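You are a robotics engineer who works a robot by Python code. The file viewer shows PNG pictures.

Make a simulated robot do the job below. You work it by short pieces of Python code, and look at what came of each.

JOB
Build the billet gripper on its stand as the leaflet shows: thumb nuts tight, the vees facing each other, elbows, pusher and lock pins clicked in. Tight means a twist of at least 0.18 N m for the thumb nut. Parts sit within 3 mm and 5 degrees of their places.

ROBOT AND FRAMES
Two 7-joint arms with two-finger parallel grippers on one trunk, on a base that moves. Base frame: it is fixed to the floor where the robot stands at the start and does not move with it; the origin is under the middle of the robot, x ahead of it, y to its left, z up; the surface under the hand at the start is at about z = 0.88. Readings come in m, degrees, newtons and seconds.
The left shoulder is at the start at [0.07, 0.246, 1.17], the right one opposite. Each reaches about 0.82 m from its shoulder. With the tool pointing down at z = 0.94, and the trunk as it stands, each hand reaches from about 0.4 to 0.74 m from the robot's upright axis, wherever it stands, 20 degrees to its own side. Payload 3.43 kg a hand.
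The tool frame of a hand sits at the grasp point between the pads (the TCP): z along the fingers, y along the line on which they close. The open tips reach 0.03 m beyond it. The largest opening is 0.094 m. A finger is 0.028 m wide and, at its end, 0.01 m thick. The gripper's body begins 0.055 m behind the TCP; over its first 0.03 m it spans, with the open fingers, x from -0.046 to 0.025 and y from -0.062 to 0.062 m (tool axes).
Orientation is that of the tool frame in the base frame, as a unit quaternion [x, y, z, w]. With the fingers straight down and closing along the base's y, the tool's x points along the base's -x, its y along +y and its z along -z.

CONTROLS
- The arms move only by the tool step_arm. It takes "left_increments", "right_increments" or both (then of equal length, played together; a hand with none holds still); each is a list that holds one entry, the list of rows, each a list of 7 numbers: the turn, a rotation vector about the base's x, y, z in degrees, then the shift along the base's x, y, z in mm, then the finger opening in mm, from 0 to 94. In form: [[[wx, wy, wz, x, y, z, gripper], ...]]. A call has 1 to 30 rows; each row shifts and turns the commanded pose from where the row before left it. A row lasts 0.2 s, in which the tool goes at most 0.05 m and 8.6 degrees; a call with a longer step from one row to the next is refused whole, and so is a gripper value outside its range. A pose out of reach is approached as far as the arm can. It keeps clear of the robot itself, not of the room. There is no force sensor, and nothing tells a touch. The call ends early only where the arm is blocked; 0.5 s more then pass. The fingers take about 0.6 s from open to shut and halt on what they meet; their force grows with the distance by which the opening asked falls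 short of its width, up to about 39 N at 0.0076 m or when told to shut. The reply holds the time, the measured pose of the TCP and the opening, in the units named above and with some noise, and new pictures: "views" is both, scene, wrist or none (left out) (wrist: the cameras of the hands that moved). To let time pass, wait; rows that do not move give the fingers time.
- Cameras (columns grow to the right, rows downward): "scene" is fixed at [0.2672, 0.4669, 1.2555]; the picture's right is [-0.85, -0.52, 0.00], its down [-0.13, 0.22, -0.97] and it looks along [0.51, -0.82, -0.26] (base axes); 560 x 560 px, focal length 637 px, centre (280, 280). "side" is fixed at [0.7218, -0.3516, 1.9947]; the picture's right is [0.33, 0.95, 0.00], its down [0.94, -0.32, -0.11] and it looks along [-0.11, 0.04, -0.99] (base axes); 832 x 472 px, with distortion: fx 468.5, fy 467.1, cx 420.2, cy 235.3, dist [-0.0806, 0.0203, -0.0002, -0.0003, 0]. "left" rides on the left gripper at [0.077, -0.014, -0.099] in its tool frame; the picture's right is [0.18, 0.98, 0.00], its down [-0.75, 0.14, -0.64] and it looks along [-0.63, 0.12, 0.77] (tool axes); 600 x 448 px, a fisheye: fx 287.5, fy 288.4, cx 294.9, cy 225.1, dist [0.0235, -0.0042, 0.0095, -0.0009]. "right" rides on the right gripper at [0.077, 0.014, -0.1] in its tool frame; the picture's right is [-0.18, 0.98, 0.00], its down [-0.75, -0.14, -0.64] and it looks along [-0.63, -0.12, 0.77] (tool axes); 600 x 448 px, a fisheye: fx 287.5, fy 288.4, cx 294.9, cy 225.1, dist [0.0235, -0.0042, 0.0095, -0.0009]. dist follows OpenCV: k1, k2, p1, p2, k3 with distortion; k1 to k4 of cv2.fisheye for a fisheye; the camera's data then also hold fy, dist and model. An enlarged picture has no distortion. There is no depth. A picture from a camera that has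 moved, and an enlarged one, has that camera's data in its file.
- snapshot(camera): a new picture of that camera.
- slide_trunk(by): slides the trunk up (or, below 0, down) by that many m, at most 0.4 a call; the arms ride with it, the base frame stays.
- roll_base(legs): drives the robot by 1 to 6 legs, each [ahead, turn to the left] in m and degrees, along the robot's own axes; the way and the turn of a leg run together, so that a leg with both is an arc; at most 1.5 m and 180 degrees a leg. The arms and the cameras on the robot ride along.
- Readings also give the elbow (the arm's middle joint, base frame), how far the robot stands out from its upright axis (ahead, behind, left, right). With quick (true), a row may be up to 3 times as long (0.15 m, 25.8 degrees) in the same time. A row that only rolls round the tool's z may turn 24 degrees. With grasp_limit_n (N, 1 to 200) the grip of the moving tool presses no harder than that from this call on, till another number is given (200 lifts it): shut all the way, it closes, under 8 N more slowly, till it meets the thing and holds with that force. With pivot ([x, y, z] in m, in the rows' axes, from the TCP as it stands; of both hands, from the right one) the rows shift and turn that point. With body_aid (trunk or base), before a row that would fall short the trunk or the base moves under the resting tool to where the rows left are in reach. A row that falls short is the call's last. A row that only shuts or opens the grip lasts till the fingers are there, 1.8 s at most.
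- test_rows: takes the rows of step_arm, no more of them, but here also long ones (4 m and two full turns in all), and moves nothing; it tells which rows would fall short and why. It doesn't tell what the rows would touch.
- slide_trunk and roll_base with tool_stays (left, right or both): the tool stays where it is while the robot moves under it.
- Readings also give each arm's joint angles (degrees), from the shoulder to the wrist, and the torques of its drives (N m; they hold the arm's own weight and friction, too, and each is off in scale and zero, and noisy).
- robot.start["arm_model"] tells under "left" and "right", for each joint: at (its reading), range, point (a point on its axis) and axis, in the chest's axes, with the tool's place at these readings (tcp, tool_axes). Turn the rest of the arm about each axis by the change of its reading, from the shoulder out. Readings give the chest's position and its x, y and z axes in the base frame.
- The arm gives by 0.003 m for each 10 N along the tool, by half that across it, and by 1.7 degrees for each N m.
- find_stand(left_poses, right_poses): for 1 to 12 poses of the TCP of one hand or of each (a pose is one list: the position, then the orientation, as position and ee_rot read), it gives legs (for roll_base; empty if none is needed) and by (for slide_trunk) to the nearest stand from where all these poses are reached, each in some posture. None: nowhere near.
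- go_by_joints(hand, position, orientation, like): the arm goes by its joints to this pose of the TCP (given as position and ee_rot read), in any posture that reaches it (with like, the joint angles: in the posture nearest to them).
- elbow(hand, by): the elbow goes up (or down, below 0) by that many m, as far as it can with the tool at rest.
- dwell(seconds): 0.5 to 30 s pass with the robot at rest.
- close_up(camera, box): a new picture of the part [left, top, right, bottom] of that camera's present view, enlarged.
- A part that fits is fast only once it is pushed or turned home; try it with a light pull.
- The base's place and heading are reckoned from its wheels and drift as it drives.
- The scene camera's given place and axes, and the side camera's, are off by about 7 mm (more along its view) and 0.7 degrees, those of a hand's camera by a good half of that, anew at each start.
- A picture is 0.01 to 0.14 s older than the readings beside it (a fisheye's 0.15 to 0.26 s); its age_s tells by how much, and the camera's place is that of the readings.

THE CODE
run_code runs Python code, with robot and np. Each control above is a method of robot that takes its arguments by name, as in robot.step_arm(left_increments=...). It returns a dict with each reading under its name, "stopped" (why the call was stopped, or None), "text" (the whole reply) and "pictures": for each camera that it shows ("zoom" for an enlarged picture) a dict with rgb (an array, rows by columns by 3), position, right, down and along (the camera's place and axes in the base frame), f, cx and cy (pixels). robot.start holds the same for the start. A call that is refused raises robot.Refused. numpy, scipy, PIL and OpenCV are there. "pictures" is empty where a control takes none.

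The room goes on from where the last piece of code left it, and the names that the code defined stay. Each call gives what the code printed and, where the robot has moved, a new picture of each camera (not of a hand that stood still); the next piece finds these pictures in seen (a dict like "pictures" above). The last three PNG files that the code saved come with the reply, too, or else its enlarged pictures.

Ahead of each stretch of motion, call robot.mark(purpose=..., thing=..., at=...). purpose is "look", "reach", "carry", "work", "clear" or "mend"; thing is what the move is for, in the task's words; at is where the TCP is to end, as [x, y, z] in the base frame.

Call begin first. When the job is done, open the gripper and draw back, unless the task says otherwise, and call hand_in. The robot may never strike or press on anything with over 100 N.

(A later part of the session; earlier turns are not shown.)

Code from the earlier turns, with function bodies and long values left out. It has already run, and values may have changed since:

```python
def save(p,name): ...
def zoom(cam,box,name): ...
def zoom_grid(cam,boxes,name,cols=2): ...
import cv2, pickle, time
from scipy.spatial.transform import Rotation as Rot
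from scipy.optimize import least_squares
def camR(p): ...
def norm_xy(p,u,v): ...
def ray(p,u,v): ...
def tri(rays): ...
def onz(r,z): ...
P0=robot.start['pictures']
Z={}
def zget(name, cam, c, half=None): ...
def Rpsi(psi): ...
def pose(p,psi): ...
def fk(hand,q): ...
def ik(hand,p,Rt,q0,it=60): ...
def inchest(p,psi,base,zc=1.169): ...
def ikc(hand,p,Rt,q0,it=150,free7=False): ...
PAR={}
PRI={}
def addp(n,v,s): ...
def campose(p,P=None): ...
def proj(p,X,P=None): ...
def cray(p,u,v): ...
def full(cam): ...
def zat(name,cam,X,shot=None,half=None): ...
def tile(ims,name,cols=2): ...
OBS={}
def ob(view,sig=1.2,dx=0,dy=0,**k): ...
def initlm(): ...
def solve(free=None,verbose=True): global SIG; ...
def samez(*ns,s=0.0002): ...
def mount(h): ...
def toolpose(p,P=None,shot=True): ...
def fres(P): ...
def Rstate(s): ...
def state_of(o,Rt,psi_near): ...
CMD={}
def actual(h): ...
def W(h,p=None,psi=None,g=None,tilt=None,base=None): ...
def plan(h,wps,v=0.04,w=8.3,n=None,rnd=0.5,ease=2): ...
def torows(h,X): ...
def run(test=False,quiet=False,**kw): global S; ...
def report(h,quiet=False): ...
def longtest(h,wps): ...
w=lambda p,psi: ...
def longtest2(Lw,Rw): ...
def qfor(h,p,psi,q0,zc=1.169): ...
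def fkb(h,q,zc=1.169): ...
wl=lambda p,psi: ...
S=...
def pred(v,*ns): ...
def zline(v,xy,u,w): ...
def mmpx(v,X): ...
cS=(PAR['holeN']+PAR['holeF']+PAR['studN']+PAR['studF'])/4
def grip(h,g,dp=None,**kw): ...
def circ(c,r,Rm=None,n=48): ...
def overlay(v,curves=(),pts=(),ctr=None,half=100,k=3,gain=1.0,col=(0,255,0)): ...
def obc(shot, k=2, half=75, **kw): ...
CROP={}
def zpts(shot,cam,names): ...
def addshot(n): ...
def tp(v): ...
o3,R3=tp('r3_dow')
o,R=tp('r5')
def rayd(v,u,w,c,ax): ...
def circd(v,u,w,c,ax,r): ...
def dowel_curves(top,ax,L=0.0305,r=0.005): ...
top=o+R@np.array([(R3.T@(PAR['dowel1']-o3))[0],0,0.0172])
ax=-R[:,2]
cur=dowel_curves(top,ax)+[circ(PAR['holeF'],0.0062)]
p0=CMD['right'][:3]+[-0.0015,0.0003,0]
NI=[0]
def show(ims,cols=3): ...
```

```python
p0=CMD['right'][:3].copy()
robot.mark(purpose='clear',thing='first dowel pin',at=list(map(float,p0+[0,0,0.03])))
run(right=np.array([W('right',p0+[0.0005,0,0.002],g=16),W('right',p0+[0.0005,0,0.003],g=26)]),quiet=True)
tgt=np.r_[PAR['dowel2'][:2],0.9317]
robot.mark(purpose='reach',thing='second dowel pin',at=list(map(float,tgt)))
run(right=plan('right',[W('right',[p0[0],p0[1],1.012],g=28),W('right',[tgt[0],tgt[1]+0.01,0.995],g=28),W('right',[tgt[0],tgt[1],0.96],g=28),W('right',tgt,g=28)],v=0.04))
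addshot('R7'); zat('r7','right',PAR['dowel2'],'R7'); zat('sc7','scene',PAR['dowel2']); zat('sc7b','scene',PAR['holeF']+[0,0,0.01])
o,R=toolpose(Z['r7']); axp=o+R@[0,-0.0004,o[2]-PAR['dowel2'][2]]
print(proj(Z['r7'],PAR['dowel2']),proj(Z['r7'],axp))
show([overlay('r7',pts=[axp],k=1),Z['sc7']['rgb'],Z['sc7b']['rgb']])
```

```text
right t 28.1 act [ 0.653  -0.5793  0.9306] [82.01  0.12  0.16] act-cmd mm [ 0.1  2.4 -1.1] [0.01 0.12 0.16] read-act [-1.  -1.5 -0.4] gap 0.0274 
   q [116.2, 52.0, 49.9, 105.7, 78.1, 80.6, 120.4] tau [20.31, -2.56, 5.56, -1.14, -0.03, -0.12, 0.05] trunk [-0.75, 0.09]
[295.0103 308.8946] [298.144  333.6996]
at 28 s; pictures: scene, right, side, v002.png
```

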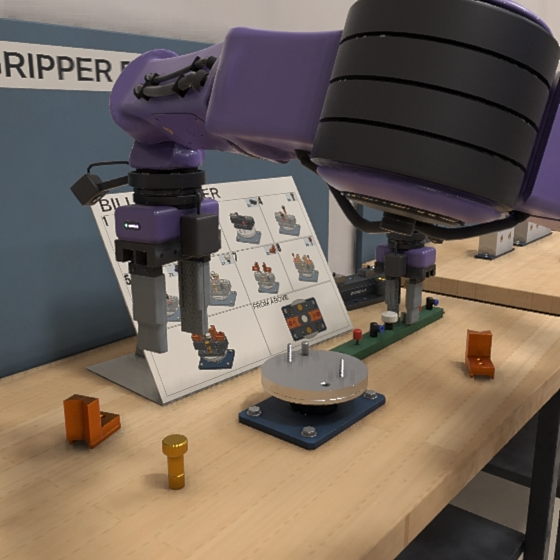

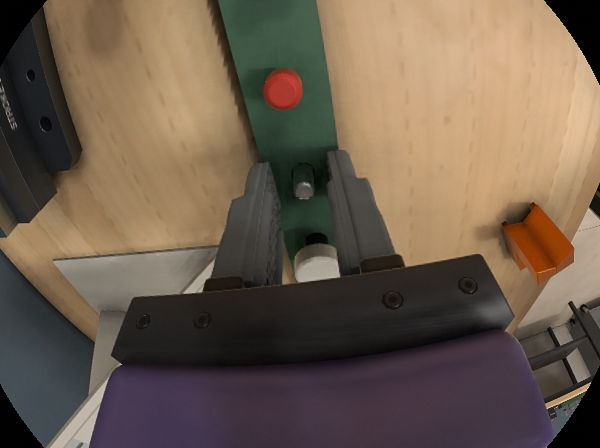

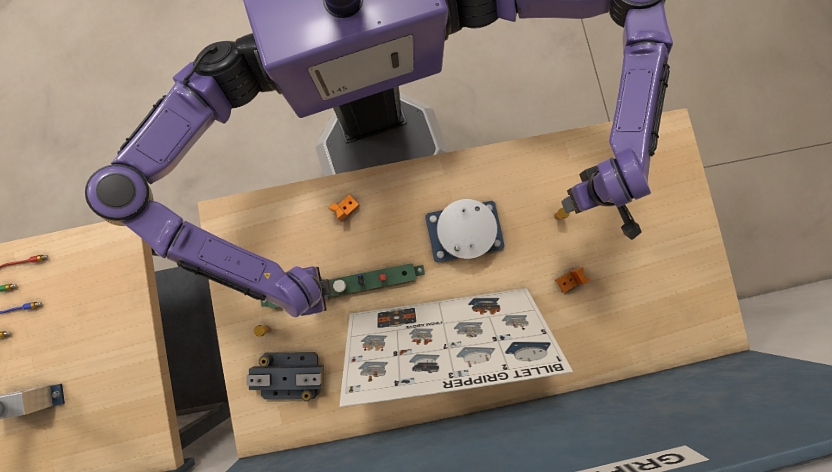

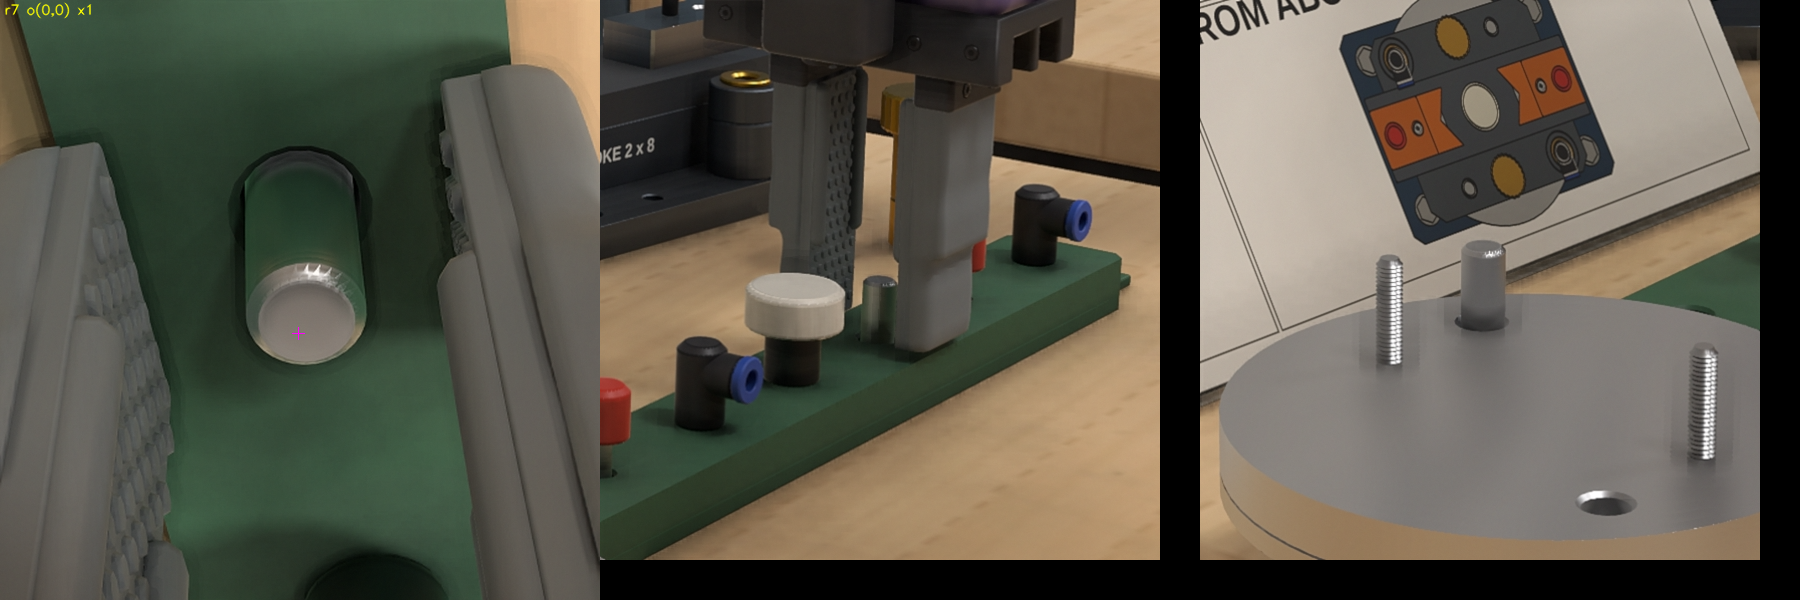

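```python
ob('r7',dowel2=(307,320))
grip('right',0,np.array([-0.0006,0,0]),quiet=True)
hov=np.r_[PAR['holeN'][:2]+[-0.0012,0],0.997]
robot.mark(purpose='carry',thing='second dowel pin',at=[float(hov[0]),float(hov[1]),0.974])
p0=CMD['right'][:3].copy()
X=plan('right',[W('right',p0+[0,0,0.03]),W('right',[p0[0],p0[1]+0.01,1.02]),W('right',[hov[0],hov[1],1.035]),W('right',hov)],v=0.04,rnd=0.3)
run(test=True,right=X)
run(right=X)
addshot('R8'); zat('r8','right',PAR['holeN']+[0,0,0.015],'R8'); zat('sc8','scene',PAR['holeN']+[0,0,0.015]); zat('l8','left',PAR['holeN']+[0,0,0.015],'L2')
o,R=toolpose(Z['r8']); top=o+R@np.array([0.001,-0.0004,0.0172]); ax=-R[:,2]
cur=dowel_curves(top,ax,0.032)+[circ(PAR['holeN'],0.0062)]; print(top-ax*0.032,PAR['holeN'])
c=PAR['holeN']+[0,0,0.01]
show([overlay('r8',cur,ctr=c,half=150,k=2),overlay('sc8',cur,ctr=c,half=75,k=4),overlay('l8',cur,ctr=c,half=100,k=3)])
```

```text
16 rows every row is in reach
right t 32.9 act [ 0.5966 -0.1797  0.996 ] [82.12 -0.05  0.25] act-cmd mm [ 0.7 -1.6 -1. ] [ 0.12 -0.05  0.25] read-act [-0.5  0.3 -0.4] gap 0.0086 
   q [109.8, -9.8, 71.7, 74.4, 88.9, 90.3, 148.4] tau [21.59, 2.71, 5.2, -2.67, 0.0, -0.07, 0.03] trunk [-0.75, 0.09]
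[ 0.5966 -0.1808  0.9468] [ 0.597  -0.1781  0.9391]
at 33 s; pictures: scene, right, side, v003.png
```

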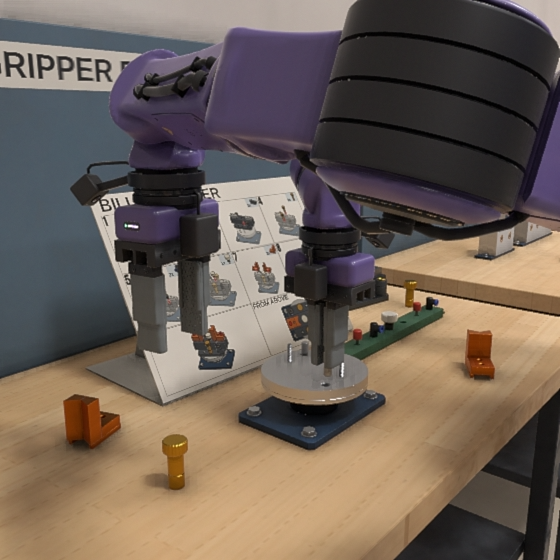

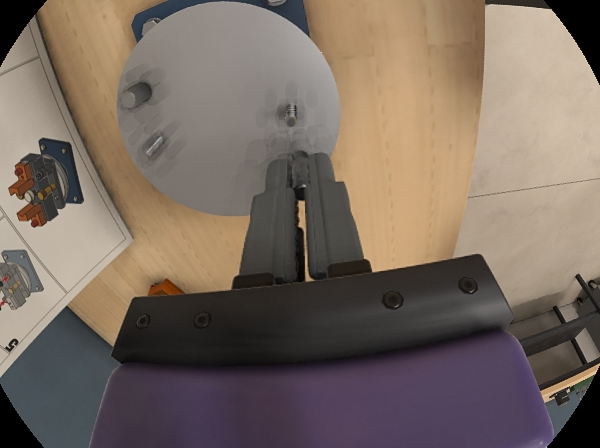

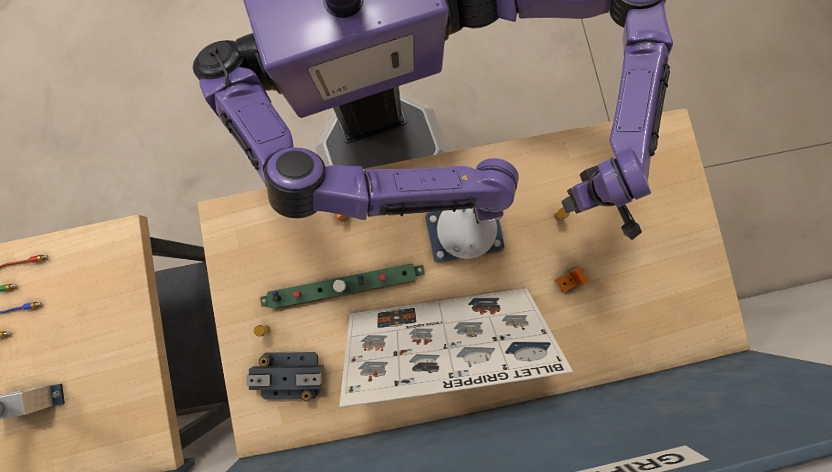

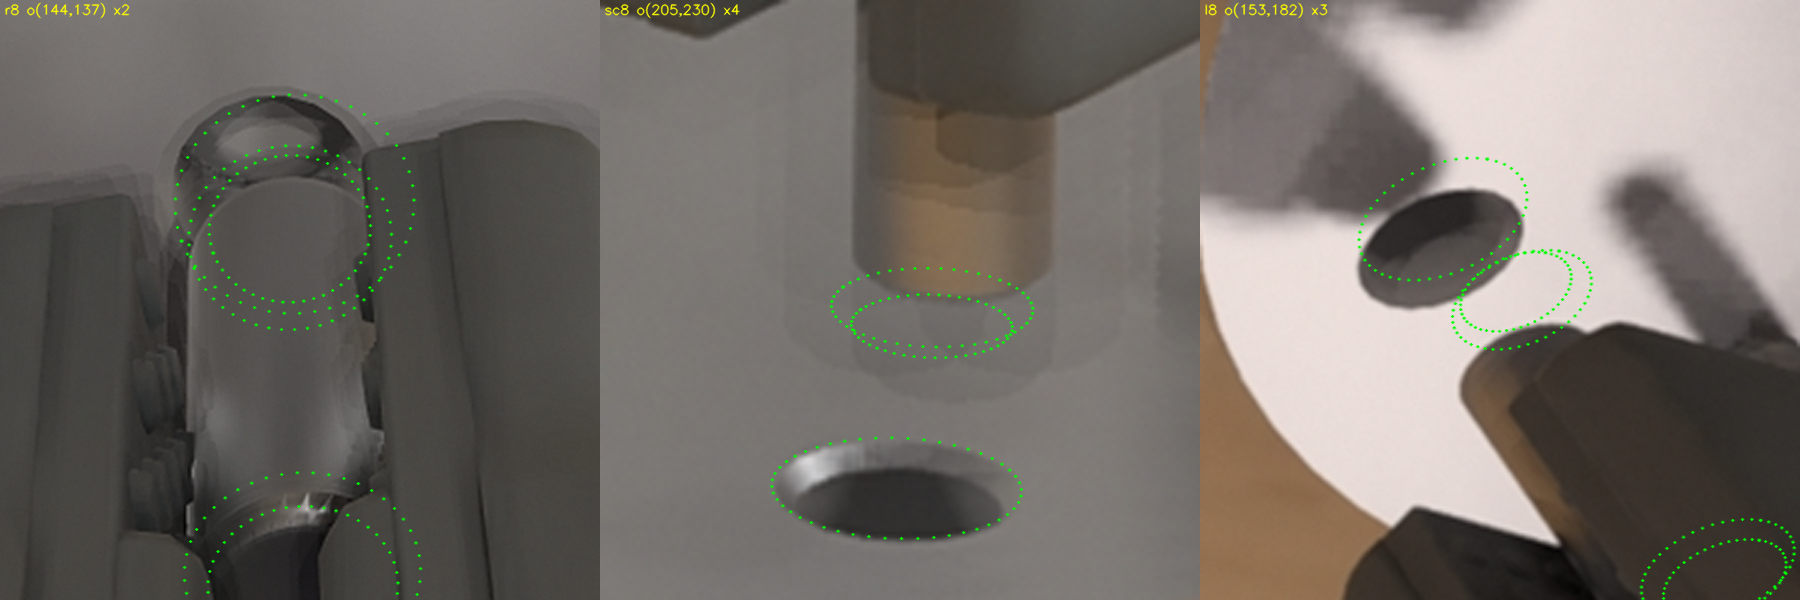

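```python
for v in ('l2_nut','l5','l6','l8'): print(v,Z[v]['position'],Z[v]['along'],Z[v]['right'])
def rel(ref,items):
    """items: (view, ref pixel, part pixel); shift each view so that ref fits, then triangulate"""
    rs=[]
    for v,a,b in items:
        sh=proj(Z[v],ref)-a if a is not None else 0
        rs.append(cray(Z[v],*(np.array(b)+sh)))
    X,e=tri(rs); print('rel mm',((X-ref)*1000).round(1),'miss',(np.array(e)*1000).round(2)); return X
X=rel(PAR['holeN'],[('sc8',(280,352.5),(293.2,297.5)),('l8',(233.3,265),(261,303.3)),('r8',(283,240.5),(288.5,267.5))])
```

```text
l2_nut [0.7448 0.0231 1.1689] [-0.6346 -0.1164 -0.7641] [ 0.1841 -0.9829 -0.0033]
l5 [0.7449 0.0231 1.1689] [-0.6346 -0.1163 -0.7641] [ 0.184  -0.9829 -0.0033]
l6 [0.7431 0.0243 1.1691] [-0.6348 -0.1141 -0.7641] [ 0.1809 -0.9835 -0.0035]
l8 [0.7435 0.0229 1.1702] [-0.6346 -0.1164 -0.764 ] [ 0.1836 -0.983  -0.0027]
rel mm [-1.4 -2.5 11.3] miss [0.14 0.32 0.31]
at 33 s; pictures: none, as the robot has not moved
```

```python
SHOT={}
for v,p in Z.items():
    if p.get('shot') and p['shot'] not in SHOT: SHOT[p['shot']]={k:p[k] for k in ('position','right','down','along')}
def zat(name,cam,X,shot=None,half=None):
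    p=dict(full(cam)); p['shot']=shot
    if shot:
        if shot not in SHOT: SHOT[shot]={k:p[k] for k in ('position','right','down','along')}
        if shot not in PAR: addshot(shot)
        p.update(SHOT[shot])
    q=zget(name,cam,proj(p,X),half); q['shot']=shot
    if shot: q.update(SHOT[shot])
    return q
p0=CMD['right'][:3]+[0.0014,0.0025,0]
run(right=plan('right',[W('right',p0+[0,0,-0.005]),W('right',p0+[0,0,-0.025])],v=0.006))
c=PAR['holeN']+[0,0,0.01]
zat('r9','right',c,'R9'); zat('sc9','scene',c); zat('l9','left',c,'L2')
show([Z[n]['rgb'] for n in ('r9','sc9','l9')])
```

```text
right t 34.5 act [ 0.5982 -0.1768  0.9725] [82.    0.09 -0.12] act-cmd mm [ 0.9 -1.2  0.5] [-0.    0.09 -0.12] read-act [-1.1 -0.2  1.2] gap 0.0086 
   q [107.2, -10.6, 70.4, 73.7, 87.8, 88.0, 149.7] tau [18.73, 1.59, 4.35, -0.95, 0.43, 0.27, 0.08] trunk [-0.75, 0.09]
at 35 s; pictures: scene, right, side, v004.png
```

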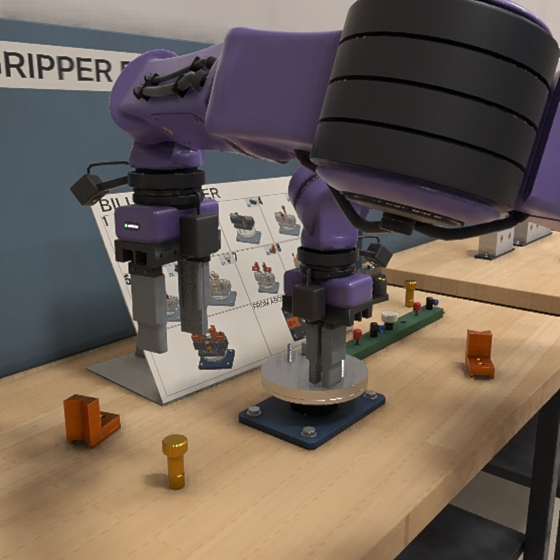

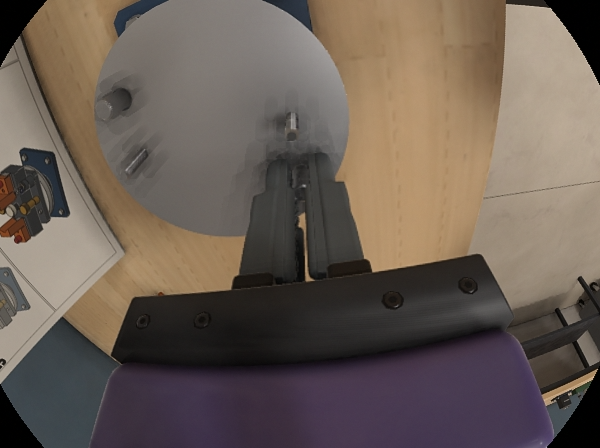

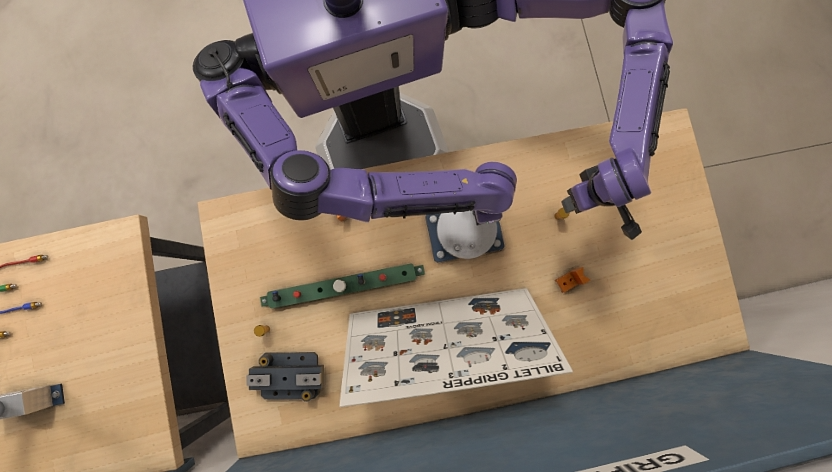

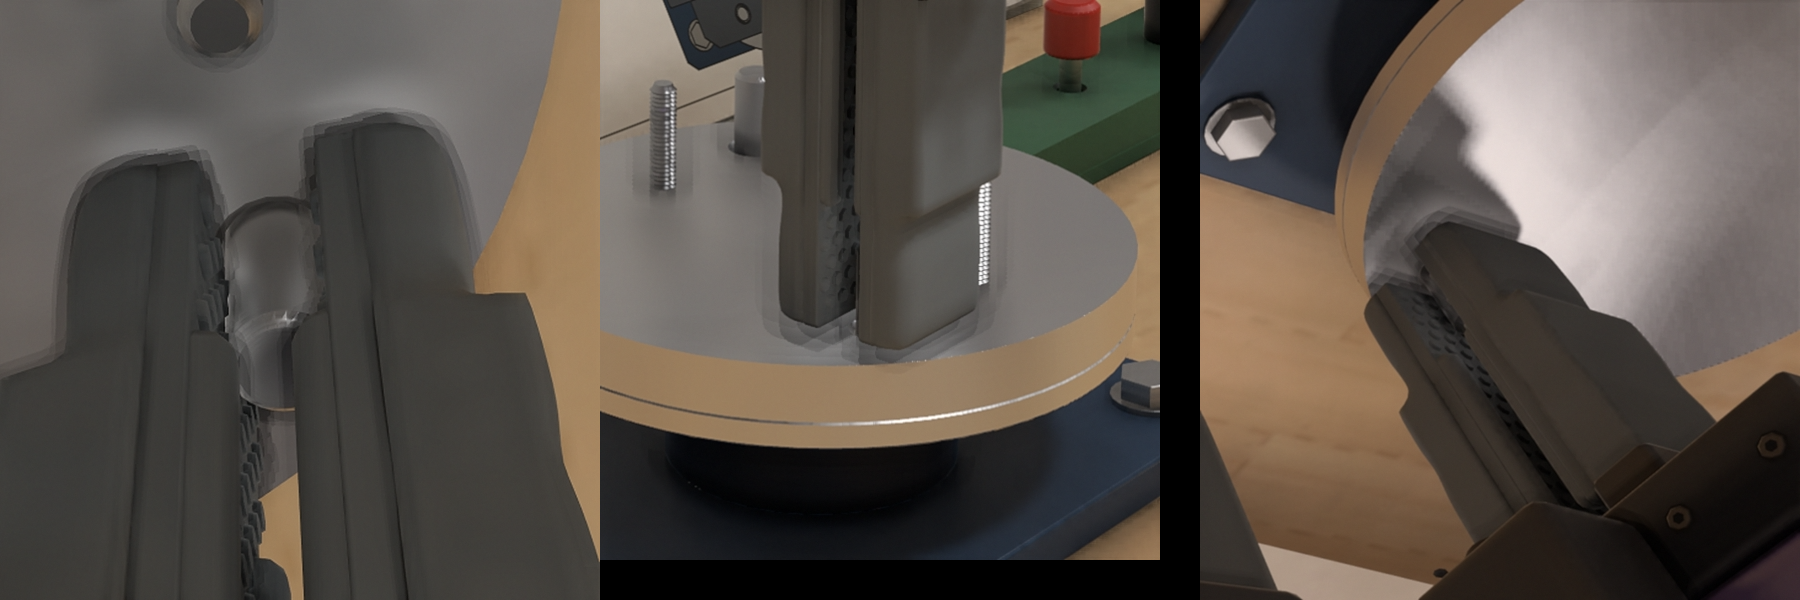

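```python
for c in ('scene','side'): P0[c]['cam']=c
for n,a,b in [('top right',(291.5,177),(340,406)),('top left',(88,196),(572,373)),('bot right',(353,329),(349,313)),('bot left',(163,402),(526,289))]:
    print(n,tri([cray(P0['scene'],*a),cray(P0['side'],*b)]))
cB=(PAR['bshN']+PAR['bshF']+PAR['bdhN']+PAR['bdhF'])/4; print(cB,PAR['bctr'])
p0=CMD['right'][:3].copy()
tgt=np.r_[cB[:2],0.9365]
wps=[W('right',[p0[0],p0[1],1.025],g=34),W('right',[0.66,-0.55,1.02],78,60),W('right',[0.74,-0.70,1.015],73,70),W('right',[tgt[0],tgt[1],1.005],72.4,70),W('right',tgt,72.4,70)]
run(test=True,right=plan('right',wps))
longtest('right',wps+[W('right',[tgt[0],tgt[1],1.01],72.4),W('right',[0.69,-0.66,1.03],78),W('right',[0.632,-0.215,1.04],82.3),W('right',[0.632,-0.215,0.997],82.3)])
```

```text
top right (array([ 0.8743, -0.5622,  1.1435]), [0.0007352240982824659, 0.0007352240982827412])
top left (array([ 0.9561, -0.1529,  1.145 ]), [0.0005405372706983801, 0.0005405372706984771])
bot right (array([ 0.7269, -0.5361,  0.8831]), [0.0015658403099635615, 0.001565840309963652])
bot left (array([ 0.8092, -0.1247,  0.8852]), [0.000323948379325818, 0.00032394837932609664])
[ 0.8182 -0.7142  0.8914] [ 0.8181 -0.7142  0.9253]
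21 rows every row is in reach
every row is in reach
at 35 s; pictures: scene, side
```

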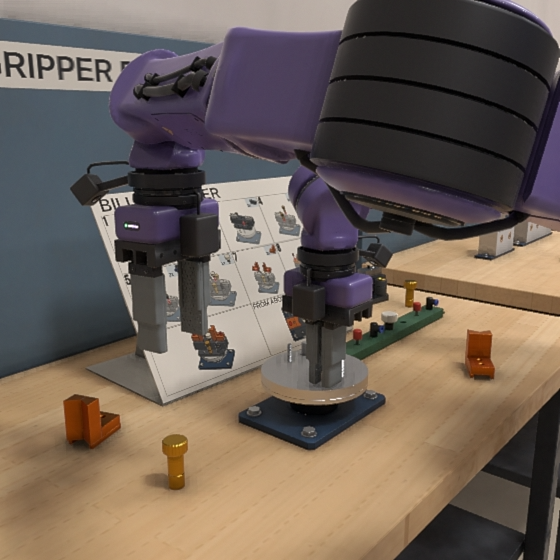

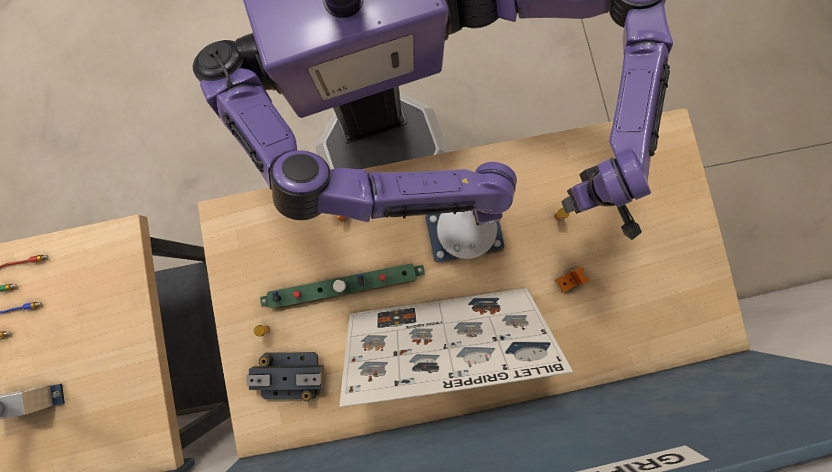

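```python
robot.mark(purpose='clear',thing='second dowel pin',at=list(map(float,p0+[0,0,0.03])))
run(right=np.array([W('right',p0+[0,0,0.001],g=16),W('right',p0+[0,0,0.002],g=26)]),quiet=True)
robot.mark(purpose='reach',thing='gripper body',at=list(map(float,tgt)))
run(right=plan('right',wps))
BL=['bctr','chR','cpR','portN','portF','cpL','chL','bdhF']
ims=zpts('R10','right',BL)
show(ims,4)
zat('sc10','scene',PAR['bctr']); zat('sc10b','scene',cS+[0,0,0.0])
show([Z['sc10']['rgb'],Z['sc10b']['rgb']])
```

```text
right t 40.0 act [ 0.817  -0.7213  0.9547] [71.45 -1.03 -2.4 ] act-cmd mm [-1.3 -7.1 18.2] [-0.95 -1.03 -2.4 ] read-act [-0.8  0.2 -0.2] gap 0.0707 
   q [100.9, 32.9, 53.4, 42.3, 91.8, 89.6, 84.8] tau [-0.43, -4.98, 1.04, 7.07, 2.19, 1.71, -0.26] trunk [-0.75, 0.09]
at 40 s; pictures: scene, right, left, side, v005.png, v006.png
```

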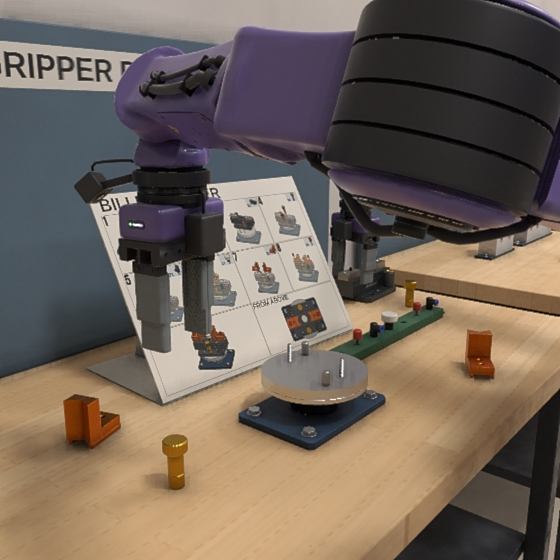

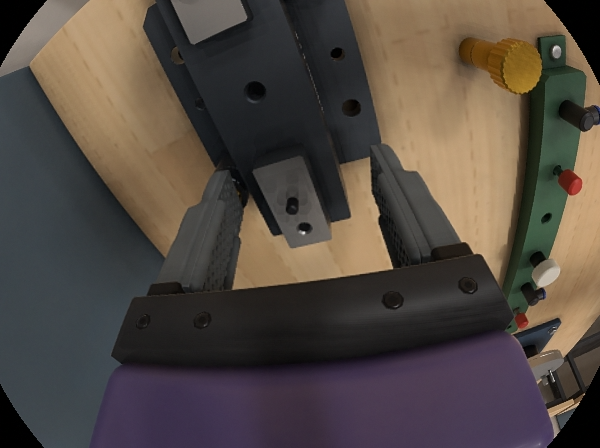

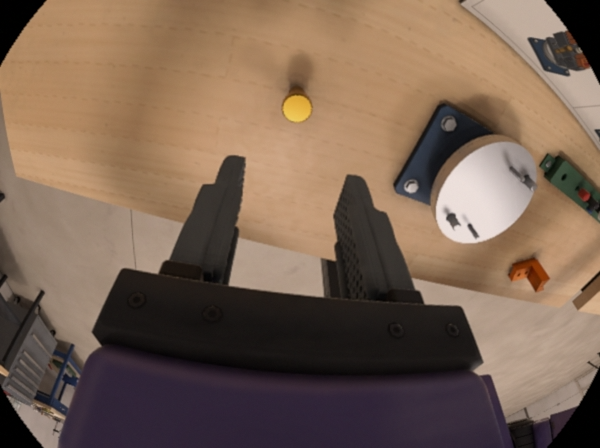

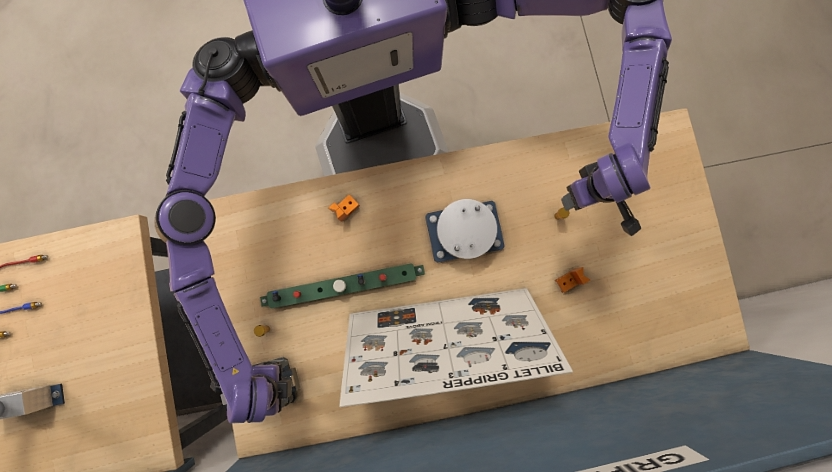

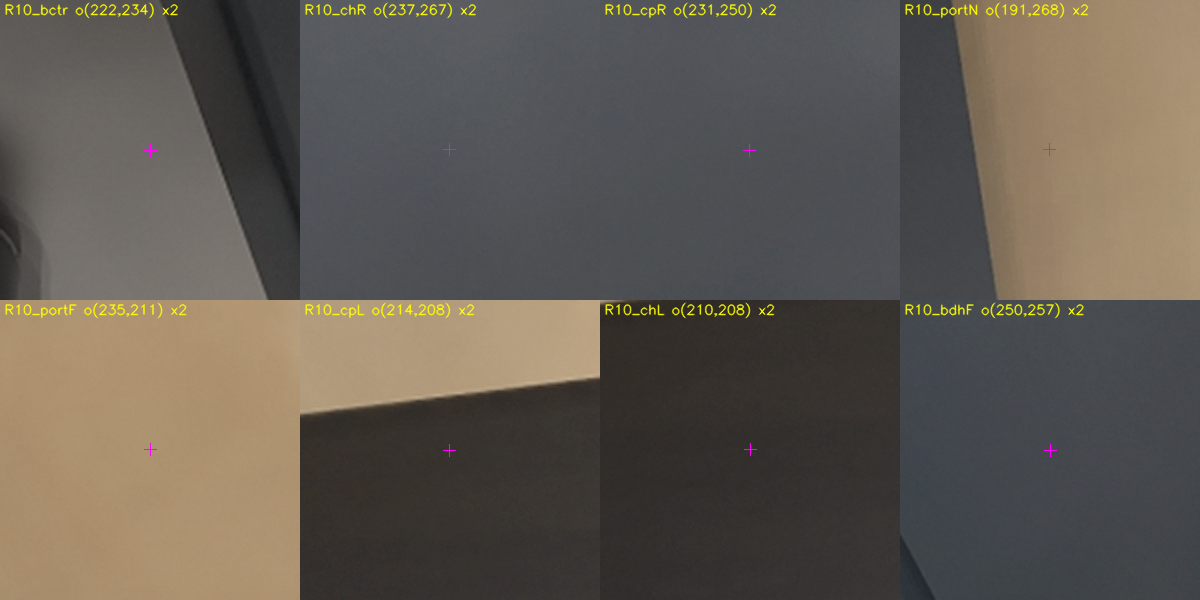

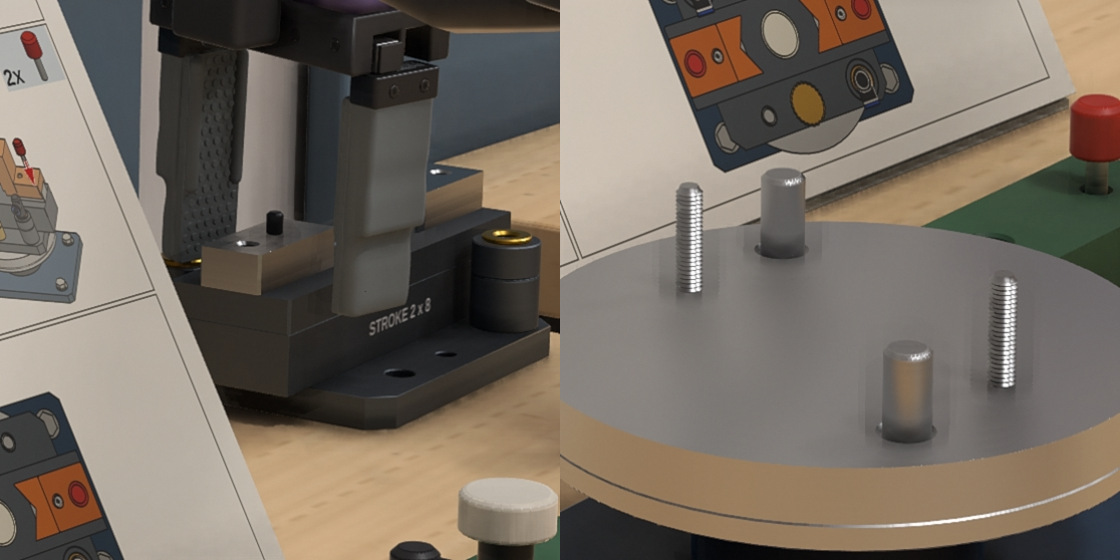

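```python
keep=CMD['right'].copy(); CMD['right']=np.r_[p0+[0,0,0.002],82,0,0,26]
print(plan('right',wps)); CMD['right']=keep
print(S['text'])
zat('sd10','side',[0.82,-0.74,0.92]); 
zget('r10a','right',(280,80))['shot']='R10'; zget('r10b','right',(265,195))['shot']='R10'; zget('r10c','right',(345,85))['shot']='R10'
show([Z['sd10']['rgb']]); show([Z[n]['rgb'] for n in ('r10a','r10b','r10c')])
```

```text
[[ 0.5972 -0.1756  0.9871 82.      0.      0.     28.0624]
 [ 0.5974 -0.177   1.012  81.9851  0.      0.     32.0621]
 [ 0.6018 -0.2031  1.0246 81.7062  0.      0.     35.9095]
 [ 0.6083 -0.242   1.0241 81.2907  0.      0.     38.6105]
 [ 0.6149 -0.2809  1.0236 80.8752  0.      0.     41.3114]
 [ 0.6214 -0.3198  1.0231 80.4596  0.      0.     44.0124]
 [ 0.6279 -0.3587  1.0226 80.0441  0.      0.     46.7134]
 [ 0.6344 -0.3976  1.022  79.6286  0.      0.     49.4143]
 [ 0.641  -0.4365  1.0215 79.213   0.      0.     52.1153]
 [ 0.6475 -0.4753  1.021  78.7975  0.      0.     54.8162]
 [ 0.654  -0.5142  1.0205 78.3803  0.      0.     57.5163]
 [ 0.6641 -0.5519  1.0198 77.7466  0.      0.     60.1053]
 [ 0.6801 -0.5876  1.0187 76.7468  0.      0.     62.5065]
 [ 0.6986 -0.6224  1.0176 75.5872  0.      0.     64.8256]
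 [ 0.7172 -0.6572  1.0164 74.4276  0.      0.     67.1447]
 [ 0.7383 -0.6884  1.0148 73.3784  0.      0.     69.1679]
 [ 0.7697 -0.7052  1.0112 72.778   0.      0.     69.9866]
 [ 0.8048 -0.7118  1.0033 72.5031  0.      0.     70.    ]
 [ 0.8182 -0.7142  0.9759 72.4002  0.      0.     70.    ]
 [ 0.8182 -0.7142  0.9496 72.4     0.      0.     70.    ]
 [ 0.8182 -0.7142  0.9365 72.4     0.      0.     70.    ]]
clock: 40.0
left_position: [0.6619, 0.0114, 1.0722]
left_ee_rot: [1.0, -0.002, 0.002, -0.001]
left_finger_gap: 0.0501
left_joint angles: [127.0, 62.6, 59.1, 99.8, 70.9, 109.6, -2.3]
left_joint torques: [12.67, -4.72, 9.09, -2.87, -0.16, 0.08, -0.14]
left_elbow: [0.3718, 0.1686, 1.2496]
right_position: [0.8162, -0.7211, 0.9545]
right_ee_rot: [-0.585, 0.811, -0.02, 0.011]
right_finger_gap: 0.0707
right_joint angles: [100.9, 32.9, 53.4, 42.3, 91.8, 89.6, 84.8]
right_joint torques: [-0.43, -4.98, 1.04, 7.07, 2.19, 1.71, -0.26]
right_elbow: [0.4838, -0.7064, 1.1982]
right joints allow a turn about the tool's z of: [90.0, -250.0]
trunk travel left (down, up): [-0.75, 0.09]
robot x, y, heading: [0.1608, -0.3197, -0.4]
stands out: [0.71, 0.272, 0.567, 0.489]
chest position: [0.1572, -0.3204, 1.1694]
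chest axes: [[0.9999, -0.0091, 0.0052], [0.0091, 1.0, -0.0006], [-0.0052, 0.0006, 1.0]]
at 40 s; pictures: v007.png, v008.png
```

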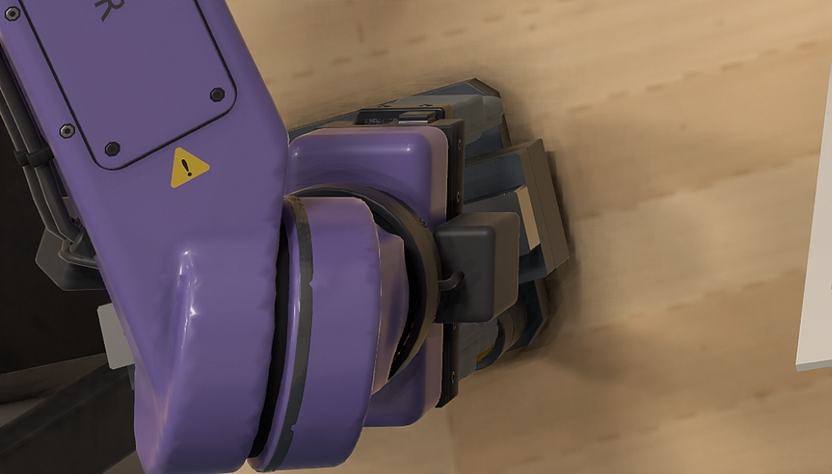

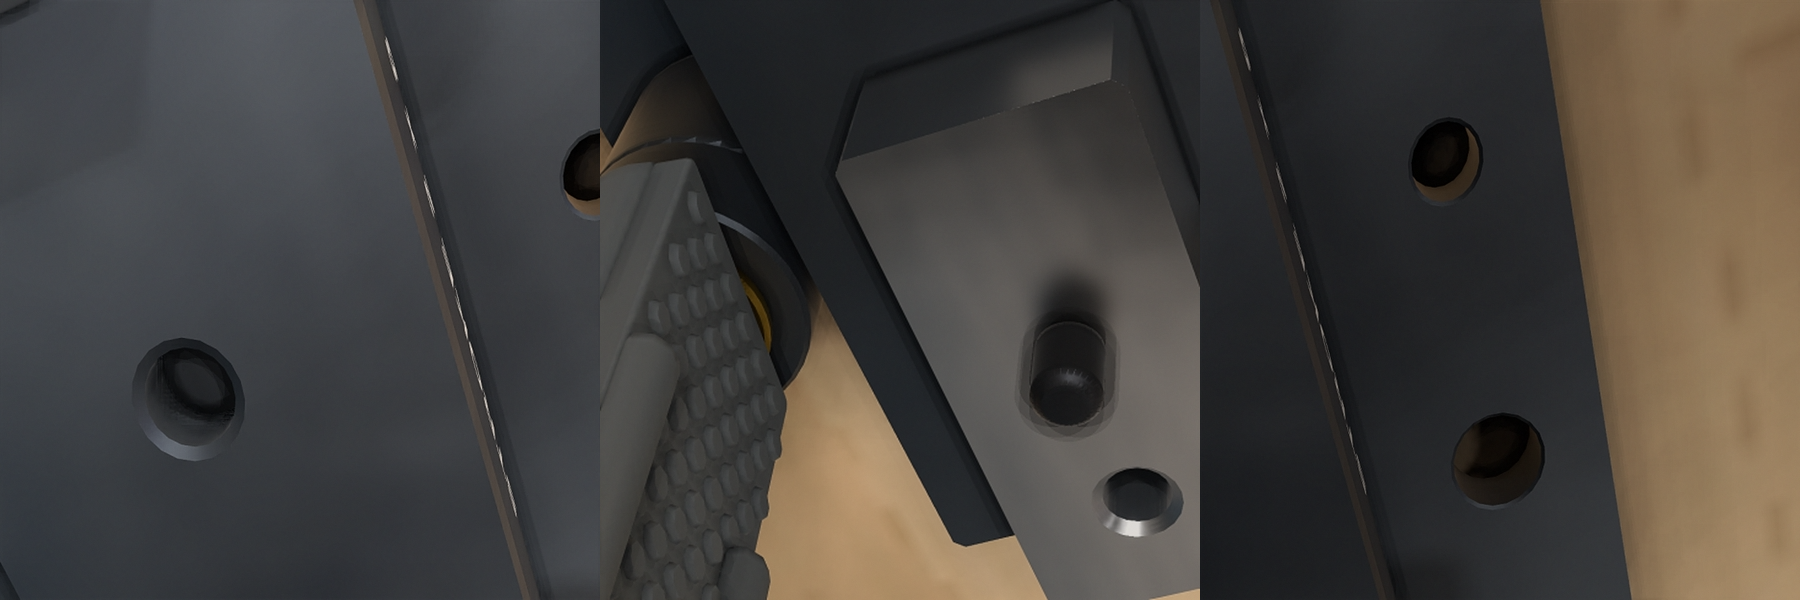

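```python
ZT=0.8783
def frame(c,ang): return np.array(c),Rot.from_euler('z',ang,degrees=True).as_matrix()
c0,Rb0=frame([cB[0],cB[1],ZT],72.4)   # body x = along (to +y), body y = across (towards the robot)
for n in ('bctr','bshN','bshF','bdhN','bdhF','portN','portF','chL','chR','cpL','cpR'): print(n,(Rb0.T@(PAR[n]-c0)*1000).round(1))
BM={k:np.array(v)/1000 for k,v in dict(bctr=(0,0,47),bshN=(0,41,13),bshF=(0,-41,13),bdhN=(32,40,13),bdhF=(-32,-40,13),portN=(-48,39,46.7),portF=(48,-39,46.7),chL=(70,0,61.3),chR=(-70,0,61.3),cpL=(52,0,68),cpR=(-52,0,68)).items()}
def fitrigid(M,obs,x0,sig=(1,1,1,1e3,1e3,1e3),shots=(),ref=()):
    """x = xyz, yaw deg, tilt x, tilt y ; obs (view,name,u,v); ref: (view,landmark,u,v) ; shots are refitted"""
    x0=np.array(x0,float); sig=np.array(sig,float)
    def T(x): return x[:3],(Rot.from_rotvec(np.radians([x[4],x[5],0]))*Rot.from_euler('z',x[3],degrees=True)).as_matrix()
    def res(y):
        P=dict(PAR)
        for i,s in enumerate(shots): P[s]=y[6+6*i:12+6*i]
        c,R=T(y[:6]); out=[(y[:6]-x0)/sig]
        for s in shots: out.append(P[s]/PRI[s][1])
        for v,n,u,w in obs: out.append(proj(Z[v],c+R@M[n],P)-[u,w])
        for v,n,u,w in ref: out.append(proj(Z[v],PAR[n],P)-[u,w])
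        return np.concatenate(out)
    y0=np.r_[x0,np.concatenate([PAR[s] for s in shots]) if shots else []]
    s=least_squares(res,y0,x_scale=np.r_[[1e-3]*3,[.5]*3,[1e-3]*(6*len(shots))],loss='soft_l1',f_scale=2.)
    for i,n in enumerate(shots): PAR[n]=s.x[6+6*i:12+6*i]
    sd=np.sqrt(np.diag(np.linalg.pinv(s.jac.T@s.jac)))[:6]
    print('fit',s.x[:3],s.x[3:6].round(2),'+-',(sd[:3]*1000).round(1),sd[3:].round(2)); print(' res',res(s.x)[6+6*len(shots):].round(1).tolist())
    return s.x[:6]
obs=[('r10a','bctr',189,399),('r10b','cpL',467,398),('r10b','chL',537,502),('r10c','bshN',246,162),('r10c','bdhN',298,461),('sc10','cpL',274,214),('sc10','chL',248,244),('sc10','portN',508,237),('sc10','bshN',446,354),('sc10','bdhN',400,373),('sc10','chR',440,172)]
for v in ('r10a','r10b','r10c'): Z[v].update(SHOT['R10'])
xb=fitrigid(BM,obs,[0.81,-0.76,ZT,80,0,0],(1,1,0.0005,100,0.5,0.5),shots=['R10'])
print('moved',xb[:2]-cB[:2]); tp('r10a')
for b in ((199,203),(240,457)): print('table edge',onz(cray(P0['side'],*b),ZT))
```

```text
bctr [-0.   0.1 47. ]
bshN [ 0.1 41.1 13.1]
bshF [ -0.1 -41.2  13.1]
bdhN [32.1 40.3 13.1]
bdhF [-32.2 -40.2  13.1]
portN [-48.1  39.4  46.6]
portF [ 48.1 -38.9  46.6]
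chL [70.1  0.2 61.4]
chR [-70.1  -0.1  61.3]
cpL [51.8  0.5 67.8]
cpR [-52.3   0.1  67.8]
fit [ 0.8182 -0.7758  0.8788] [81.2  -0.34 -0.  ] +- [0.8 1.4 0.4] [0.43 0.18 0.27]
 res [-1.5, 3.3, -0.7, -1.9, 1.6, 0.4, -0.4, -0.7, 1.5, 0.0, -1.9, -0.6, -6.2, -2.3, 10.0, 0.4, 2.2, 1.8, -3.5, 1.2, 19.0, 0.1]
moved [-0.     -0.0616]
r10a tool [ 0.8196 -0.7236  0.9542] [72.02 -1.29 -2.6 ] vs camera reading mm [ 2.7 -2.1 -0.5]
table edge [ 0.3528 -0.8047  0.8783]
table edge [ 0.962  -0.8877  0.8783]
at 40 s; pictures: none, as the robot has not moved
```

```python
robot.mark(purpose='mend',thing='gripper body (it has shifted; lift off and follow it)',at=[0.818,-0.776,1.0])
p0=CMD['right'][:3].copy()
X=plan('right',[W('right',[p0[0],p0[1],0.995]),W('right',[0.793,-0.776,1.0],82,72)],v=0.025)
run(test=True,right=X); run(right=X)
b0=np.array(S['robot x, y, heading']); cl0=np.array(S['left_position']); cr0=np.array(S['right_position'])
S=robot.roll_base(legs=[[0.025,0]]); print(S['stopped'],b0,S['robot x, y, heading'],S['left_position']-cl0,S['right_position']-cr0)
report('right');report('left')
zat('sc11','scene',[0.818,-0.776,0.93]); zat('sd11','side',[0.818,-0.776,0.92])
```

```text
8 rows every row is in reach
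right t 42.2 act [ 0.7921 -0.7766  0.9983] [81.65 -0.1  -0.33] act-cmd mm [-0.9 -0.6 -1.7] [-0.35 -0.1  -0.33] read-act [-0.8 -0.5  1.7] gap 0.0714 
   q [108.5, 40.2, 50.4, 45.9, 89.8, 97.1, 66.7] tau [27.77, -1.95, 3.66, -3.19, -0.01, 0.06, -0.02] trunk [-0.75, 0.09]
None [ 0.1609 -0.3197 -0.3   ] [0.1873, -0.321, -0.6] [0.0238 0.0025 0.0004] [ 0.0248 -0.0001 -0.0009]
right t 43.8 act [ 0.8156 -0.7762  0.9999] [82.13 -0.13 -0.06] act-cmd mm [22.6 -0.2 -0.1] [ 0.13 -0.13 -0.06] read-act [ 0.5 -1.  -0.8] gap 0.0714 
   q [108.2, 39.7, 50.3, 44.9, 89.9, 97.8, 65.6] tau [27.56, -1.98, 3.74, -3.14, -0.01, -0.16, 0.06] trunk [-0.749, 0.091]
left t 43.8 act [0.6908 0.0101 1.0705] [180.12   0.21  -0.07] act-cmd mm [23.2 -0.3  0.5] [ 0.12  0.21 -0.07] read-act [-1.1  0.5  0.5] gap 0.0501 
   q [127.1, 62.4, 59.1, 99.6, 71.0, 109.8, -2.3] tau [12.43, -4.7, 9.07, -2.53, -0.15, -0.09, -0.06] trunk [-0.749, 0.091]
at 44 s; pictures: scene, right, left, side, 259_zoom.png, 261_zoom.png
```

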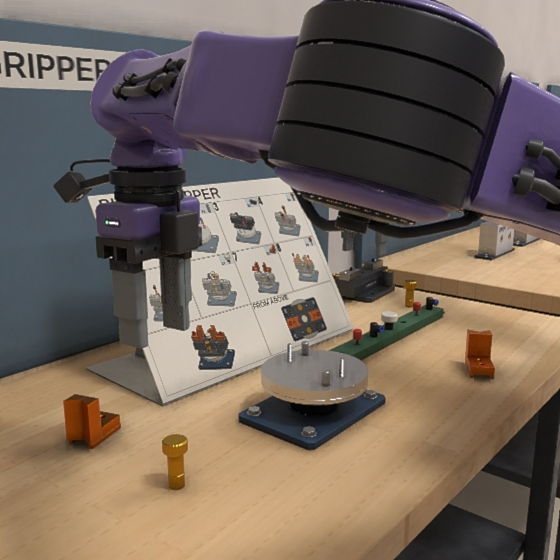

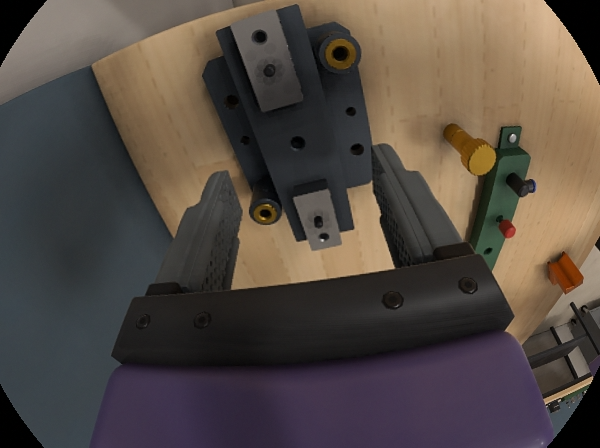

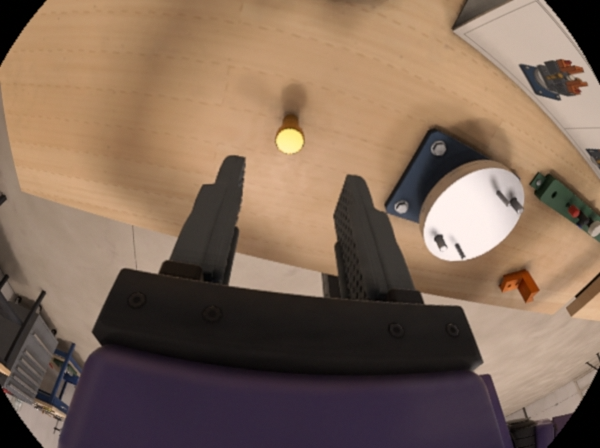

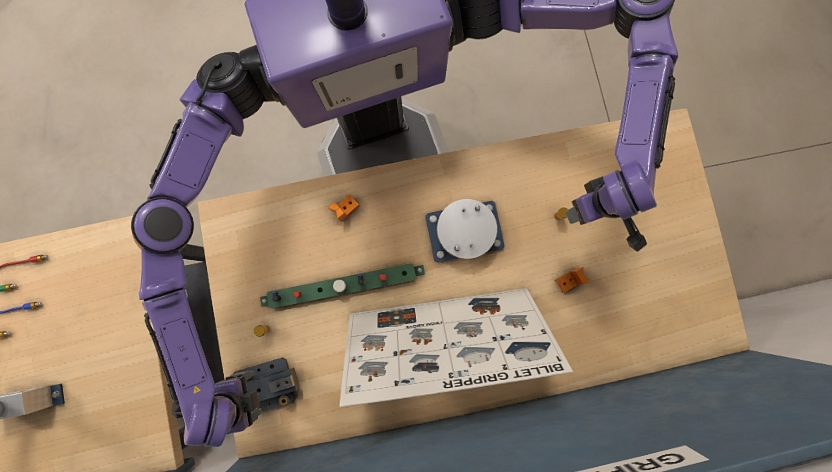

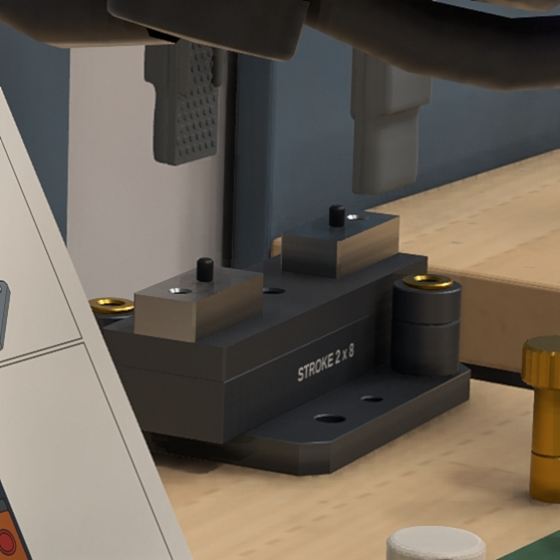

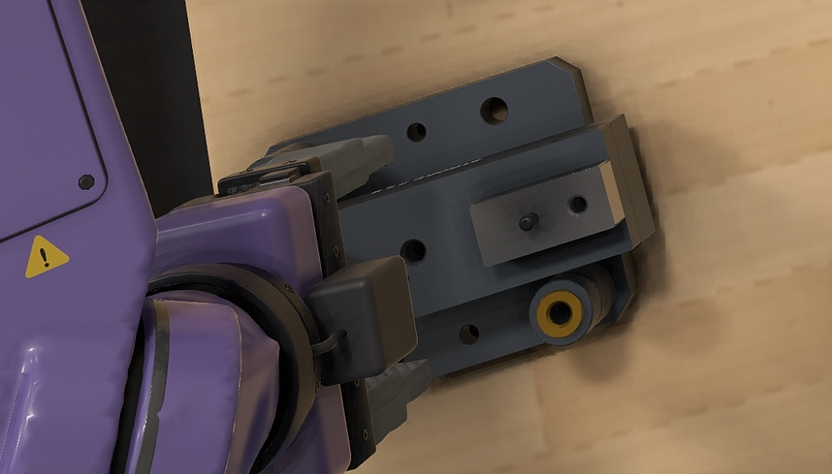

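```python
for h in ('left','right'): CMD[h][0]+=0.0235
BASE=(0.185,-0.3205,-0.4)
obs=[('sc11','cpL',205,261),('sc11','chL',180,291),('sc11','portN',428,279),('sc11','bshN',371,399),('sc11','bdhN',329,418),('sc11','cpR',337,208),('sc11','portF',112,302),
('sd11','bshN',416.5,132),('sd11','bdhN',494,110),('sd11','bctr',413,251),('sd11','chL',577,204),('sd11','cpL',524.5,224),('sd11','portF',560,313),('sd11','bshF',469,334.5)]
def Tof(x): return np.array(x[:3]),(Rot.from_rotvec(np.radians([x[4],x[5],0]))*Rot.from_euler('z',x[3],degrees=True)).as_matrix()
xb=fitrigid(BM,obs,[0.81,-0.76,ZT,80,0,0],(1,1,0.0005,100,0.05,0.05))
def zmodel(shot,cam,M,x,names,half=75,k=2,gain=1.5):
    c,R=Tof(x); ims=[]
    for n in names:
        X=c+R@M[n] if n in M else PAR[n]
        v=f'{shot}_{n}'; p=zat(v,cam,X,shot if cam in('left','right') else None); u=proj(p,X); im=p['rgb']
        CROP[v]=(int(np.clip(round(u[0]-half),0,im.shape[1]-2*half)),int(np.clip(round(u[1]-half),0,im.shape[0]-2*half)),k)
        ims.append(overlay(v,pts=[X],ctr=X,half=half,k=k,gain=gain))
    return ims
def picks(shot,**kw):
    out=[]
    for n,(u,w) in kw.items():
        v=f'{shot}_{n}'; c=CROP[v]; k=c[2] if len(c)>2 else 2; out.append((v,n,c[0]+u/k,c[1]+w/k))
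    return out
show(zmodel('R11','right',BM,xb,['bctr','chR','chL','portN','portF','bdhF','bdhN','bshN','screwR','pin2']),5)
show(zmodel('L3','left',{},xb,['boltFL','boltNL','studN','studF','nutA']),5)
```

```text
fit [ 0.8236 -0.7788  0.8783] [87.84 -0.01 -0.01] +- [0.1 0.2 0.2] [0.15 0.05 0.05]
 res [-0.1, -0.1, -0.2, -1.2, -0.8, 0.6, 0.6, -0.4, 0.4, 0.1, -0.3, -0.3, -1.4, 1.3, 0.1, -0.2, -0.1, 0.5, 0.1, 0.1, -1.0, 1.0, 0.9, -1.1, -1.5, -0.2, 0.0, -1.8]
at 44 s; pictures: v009.png, v010.png
```

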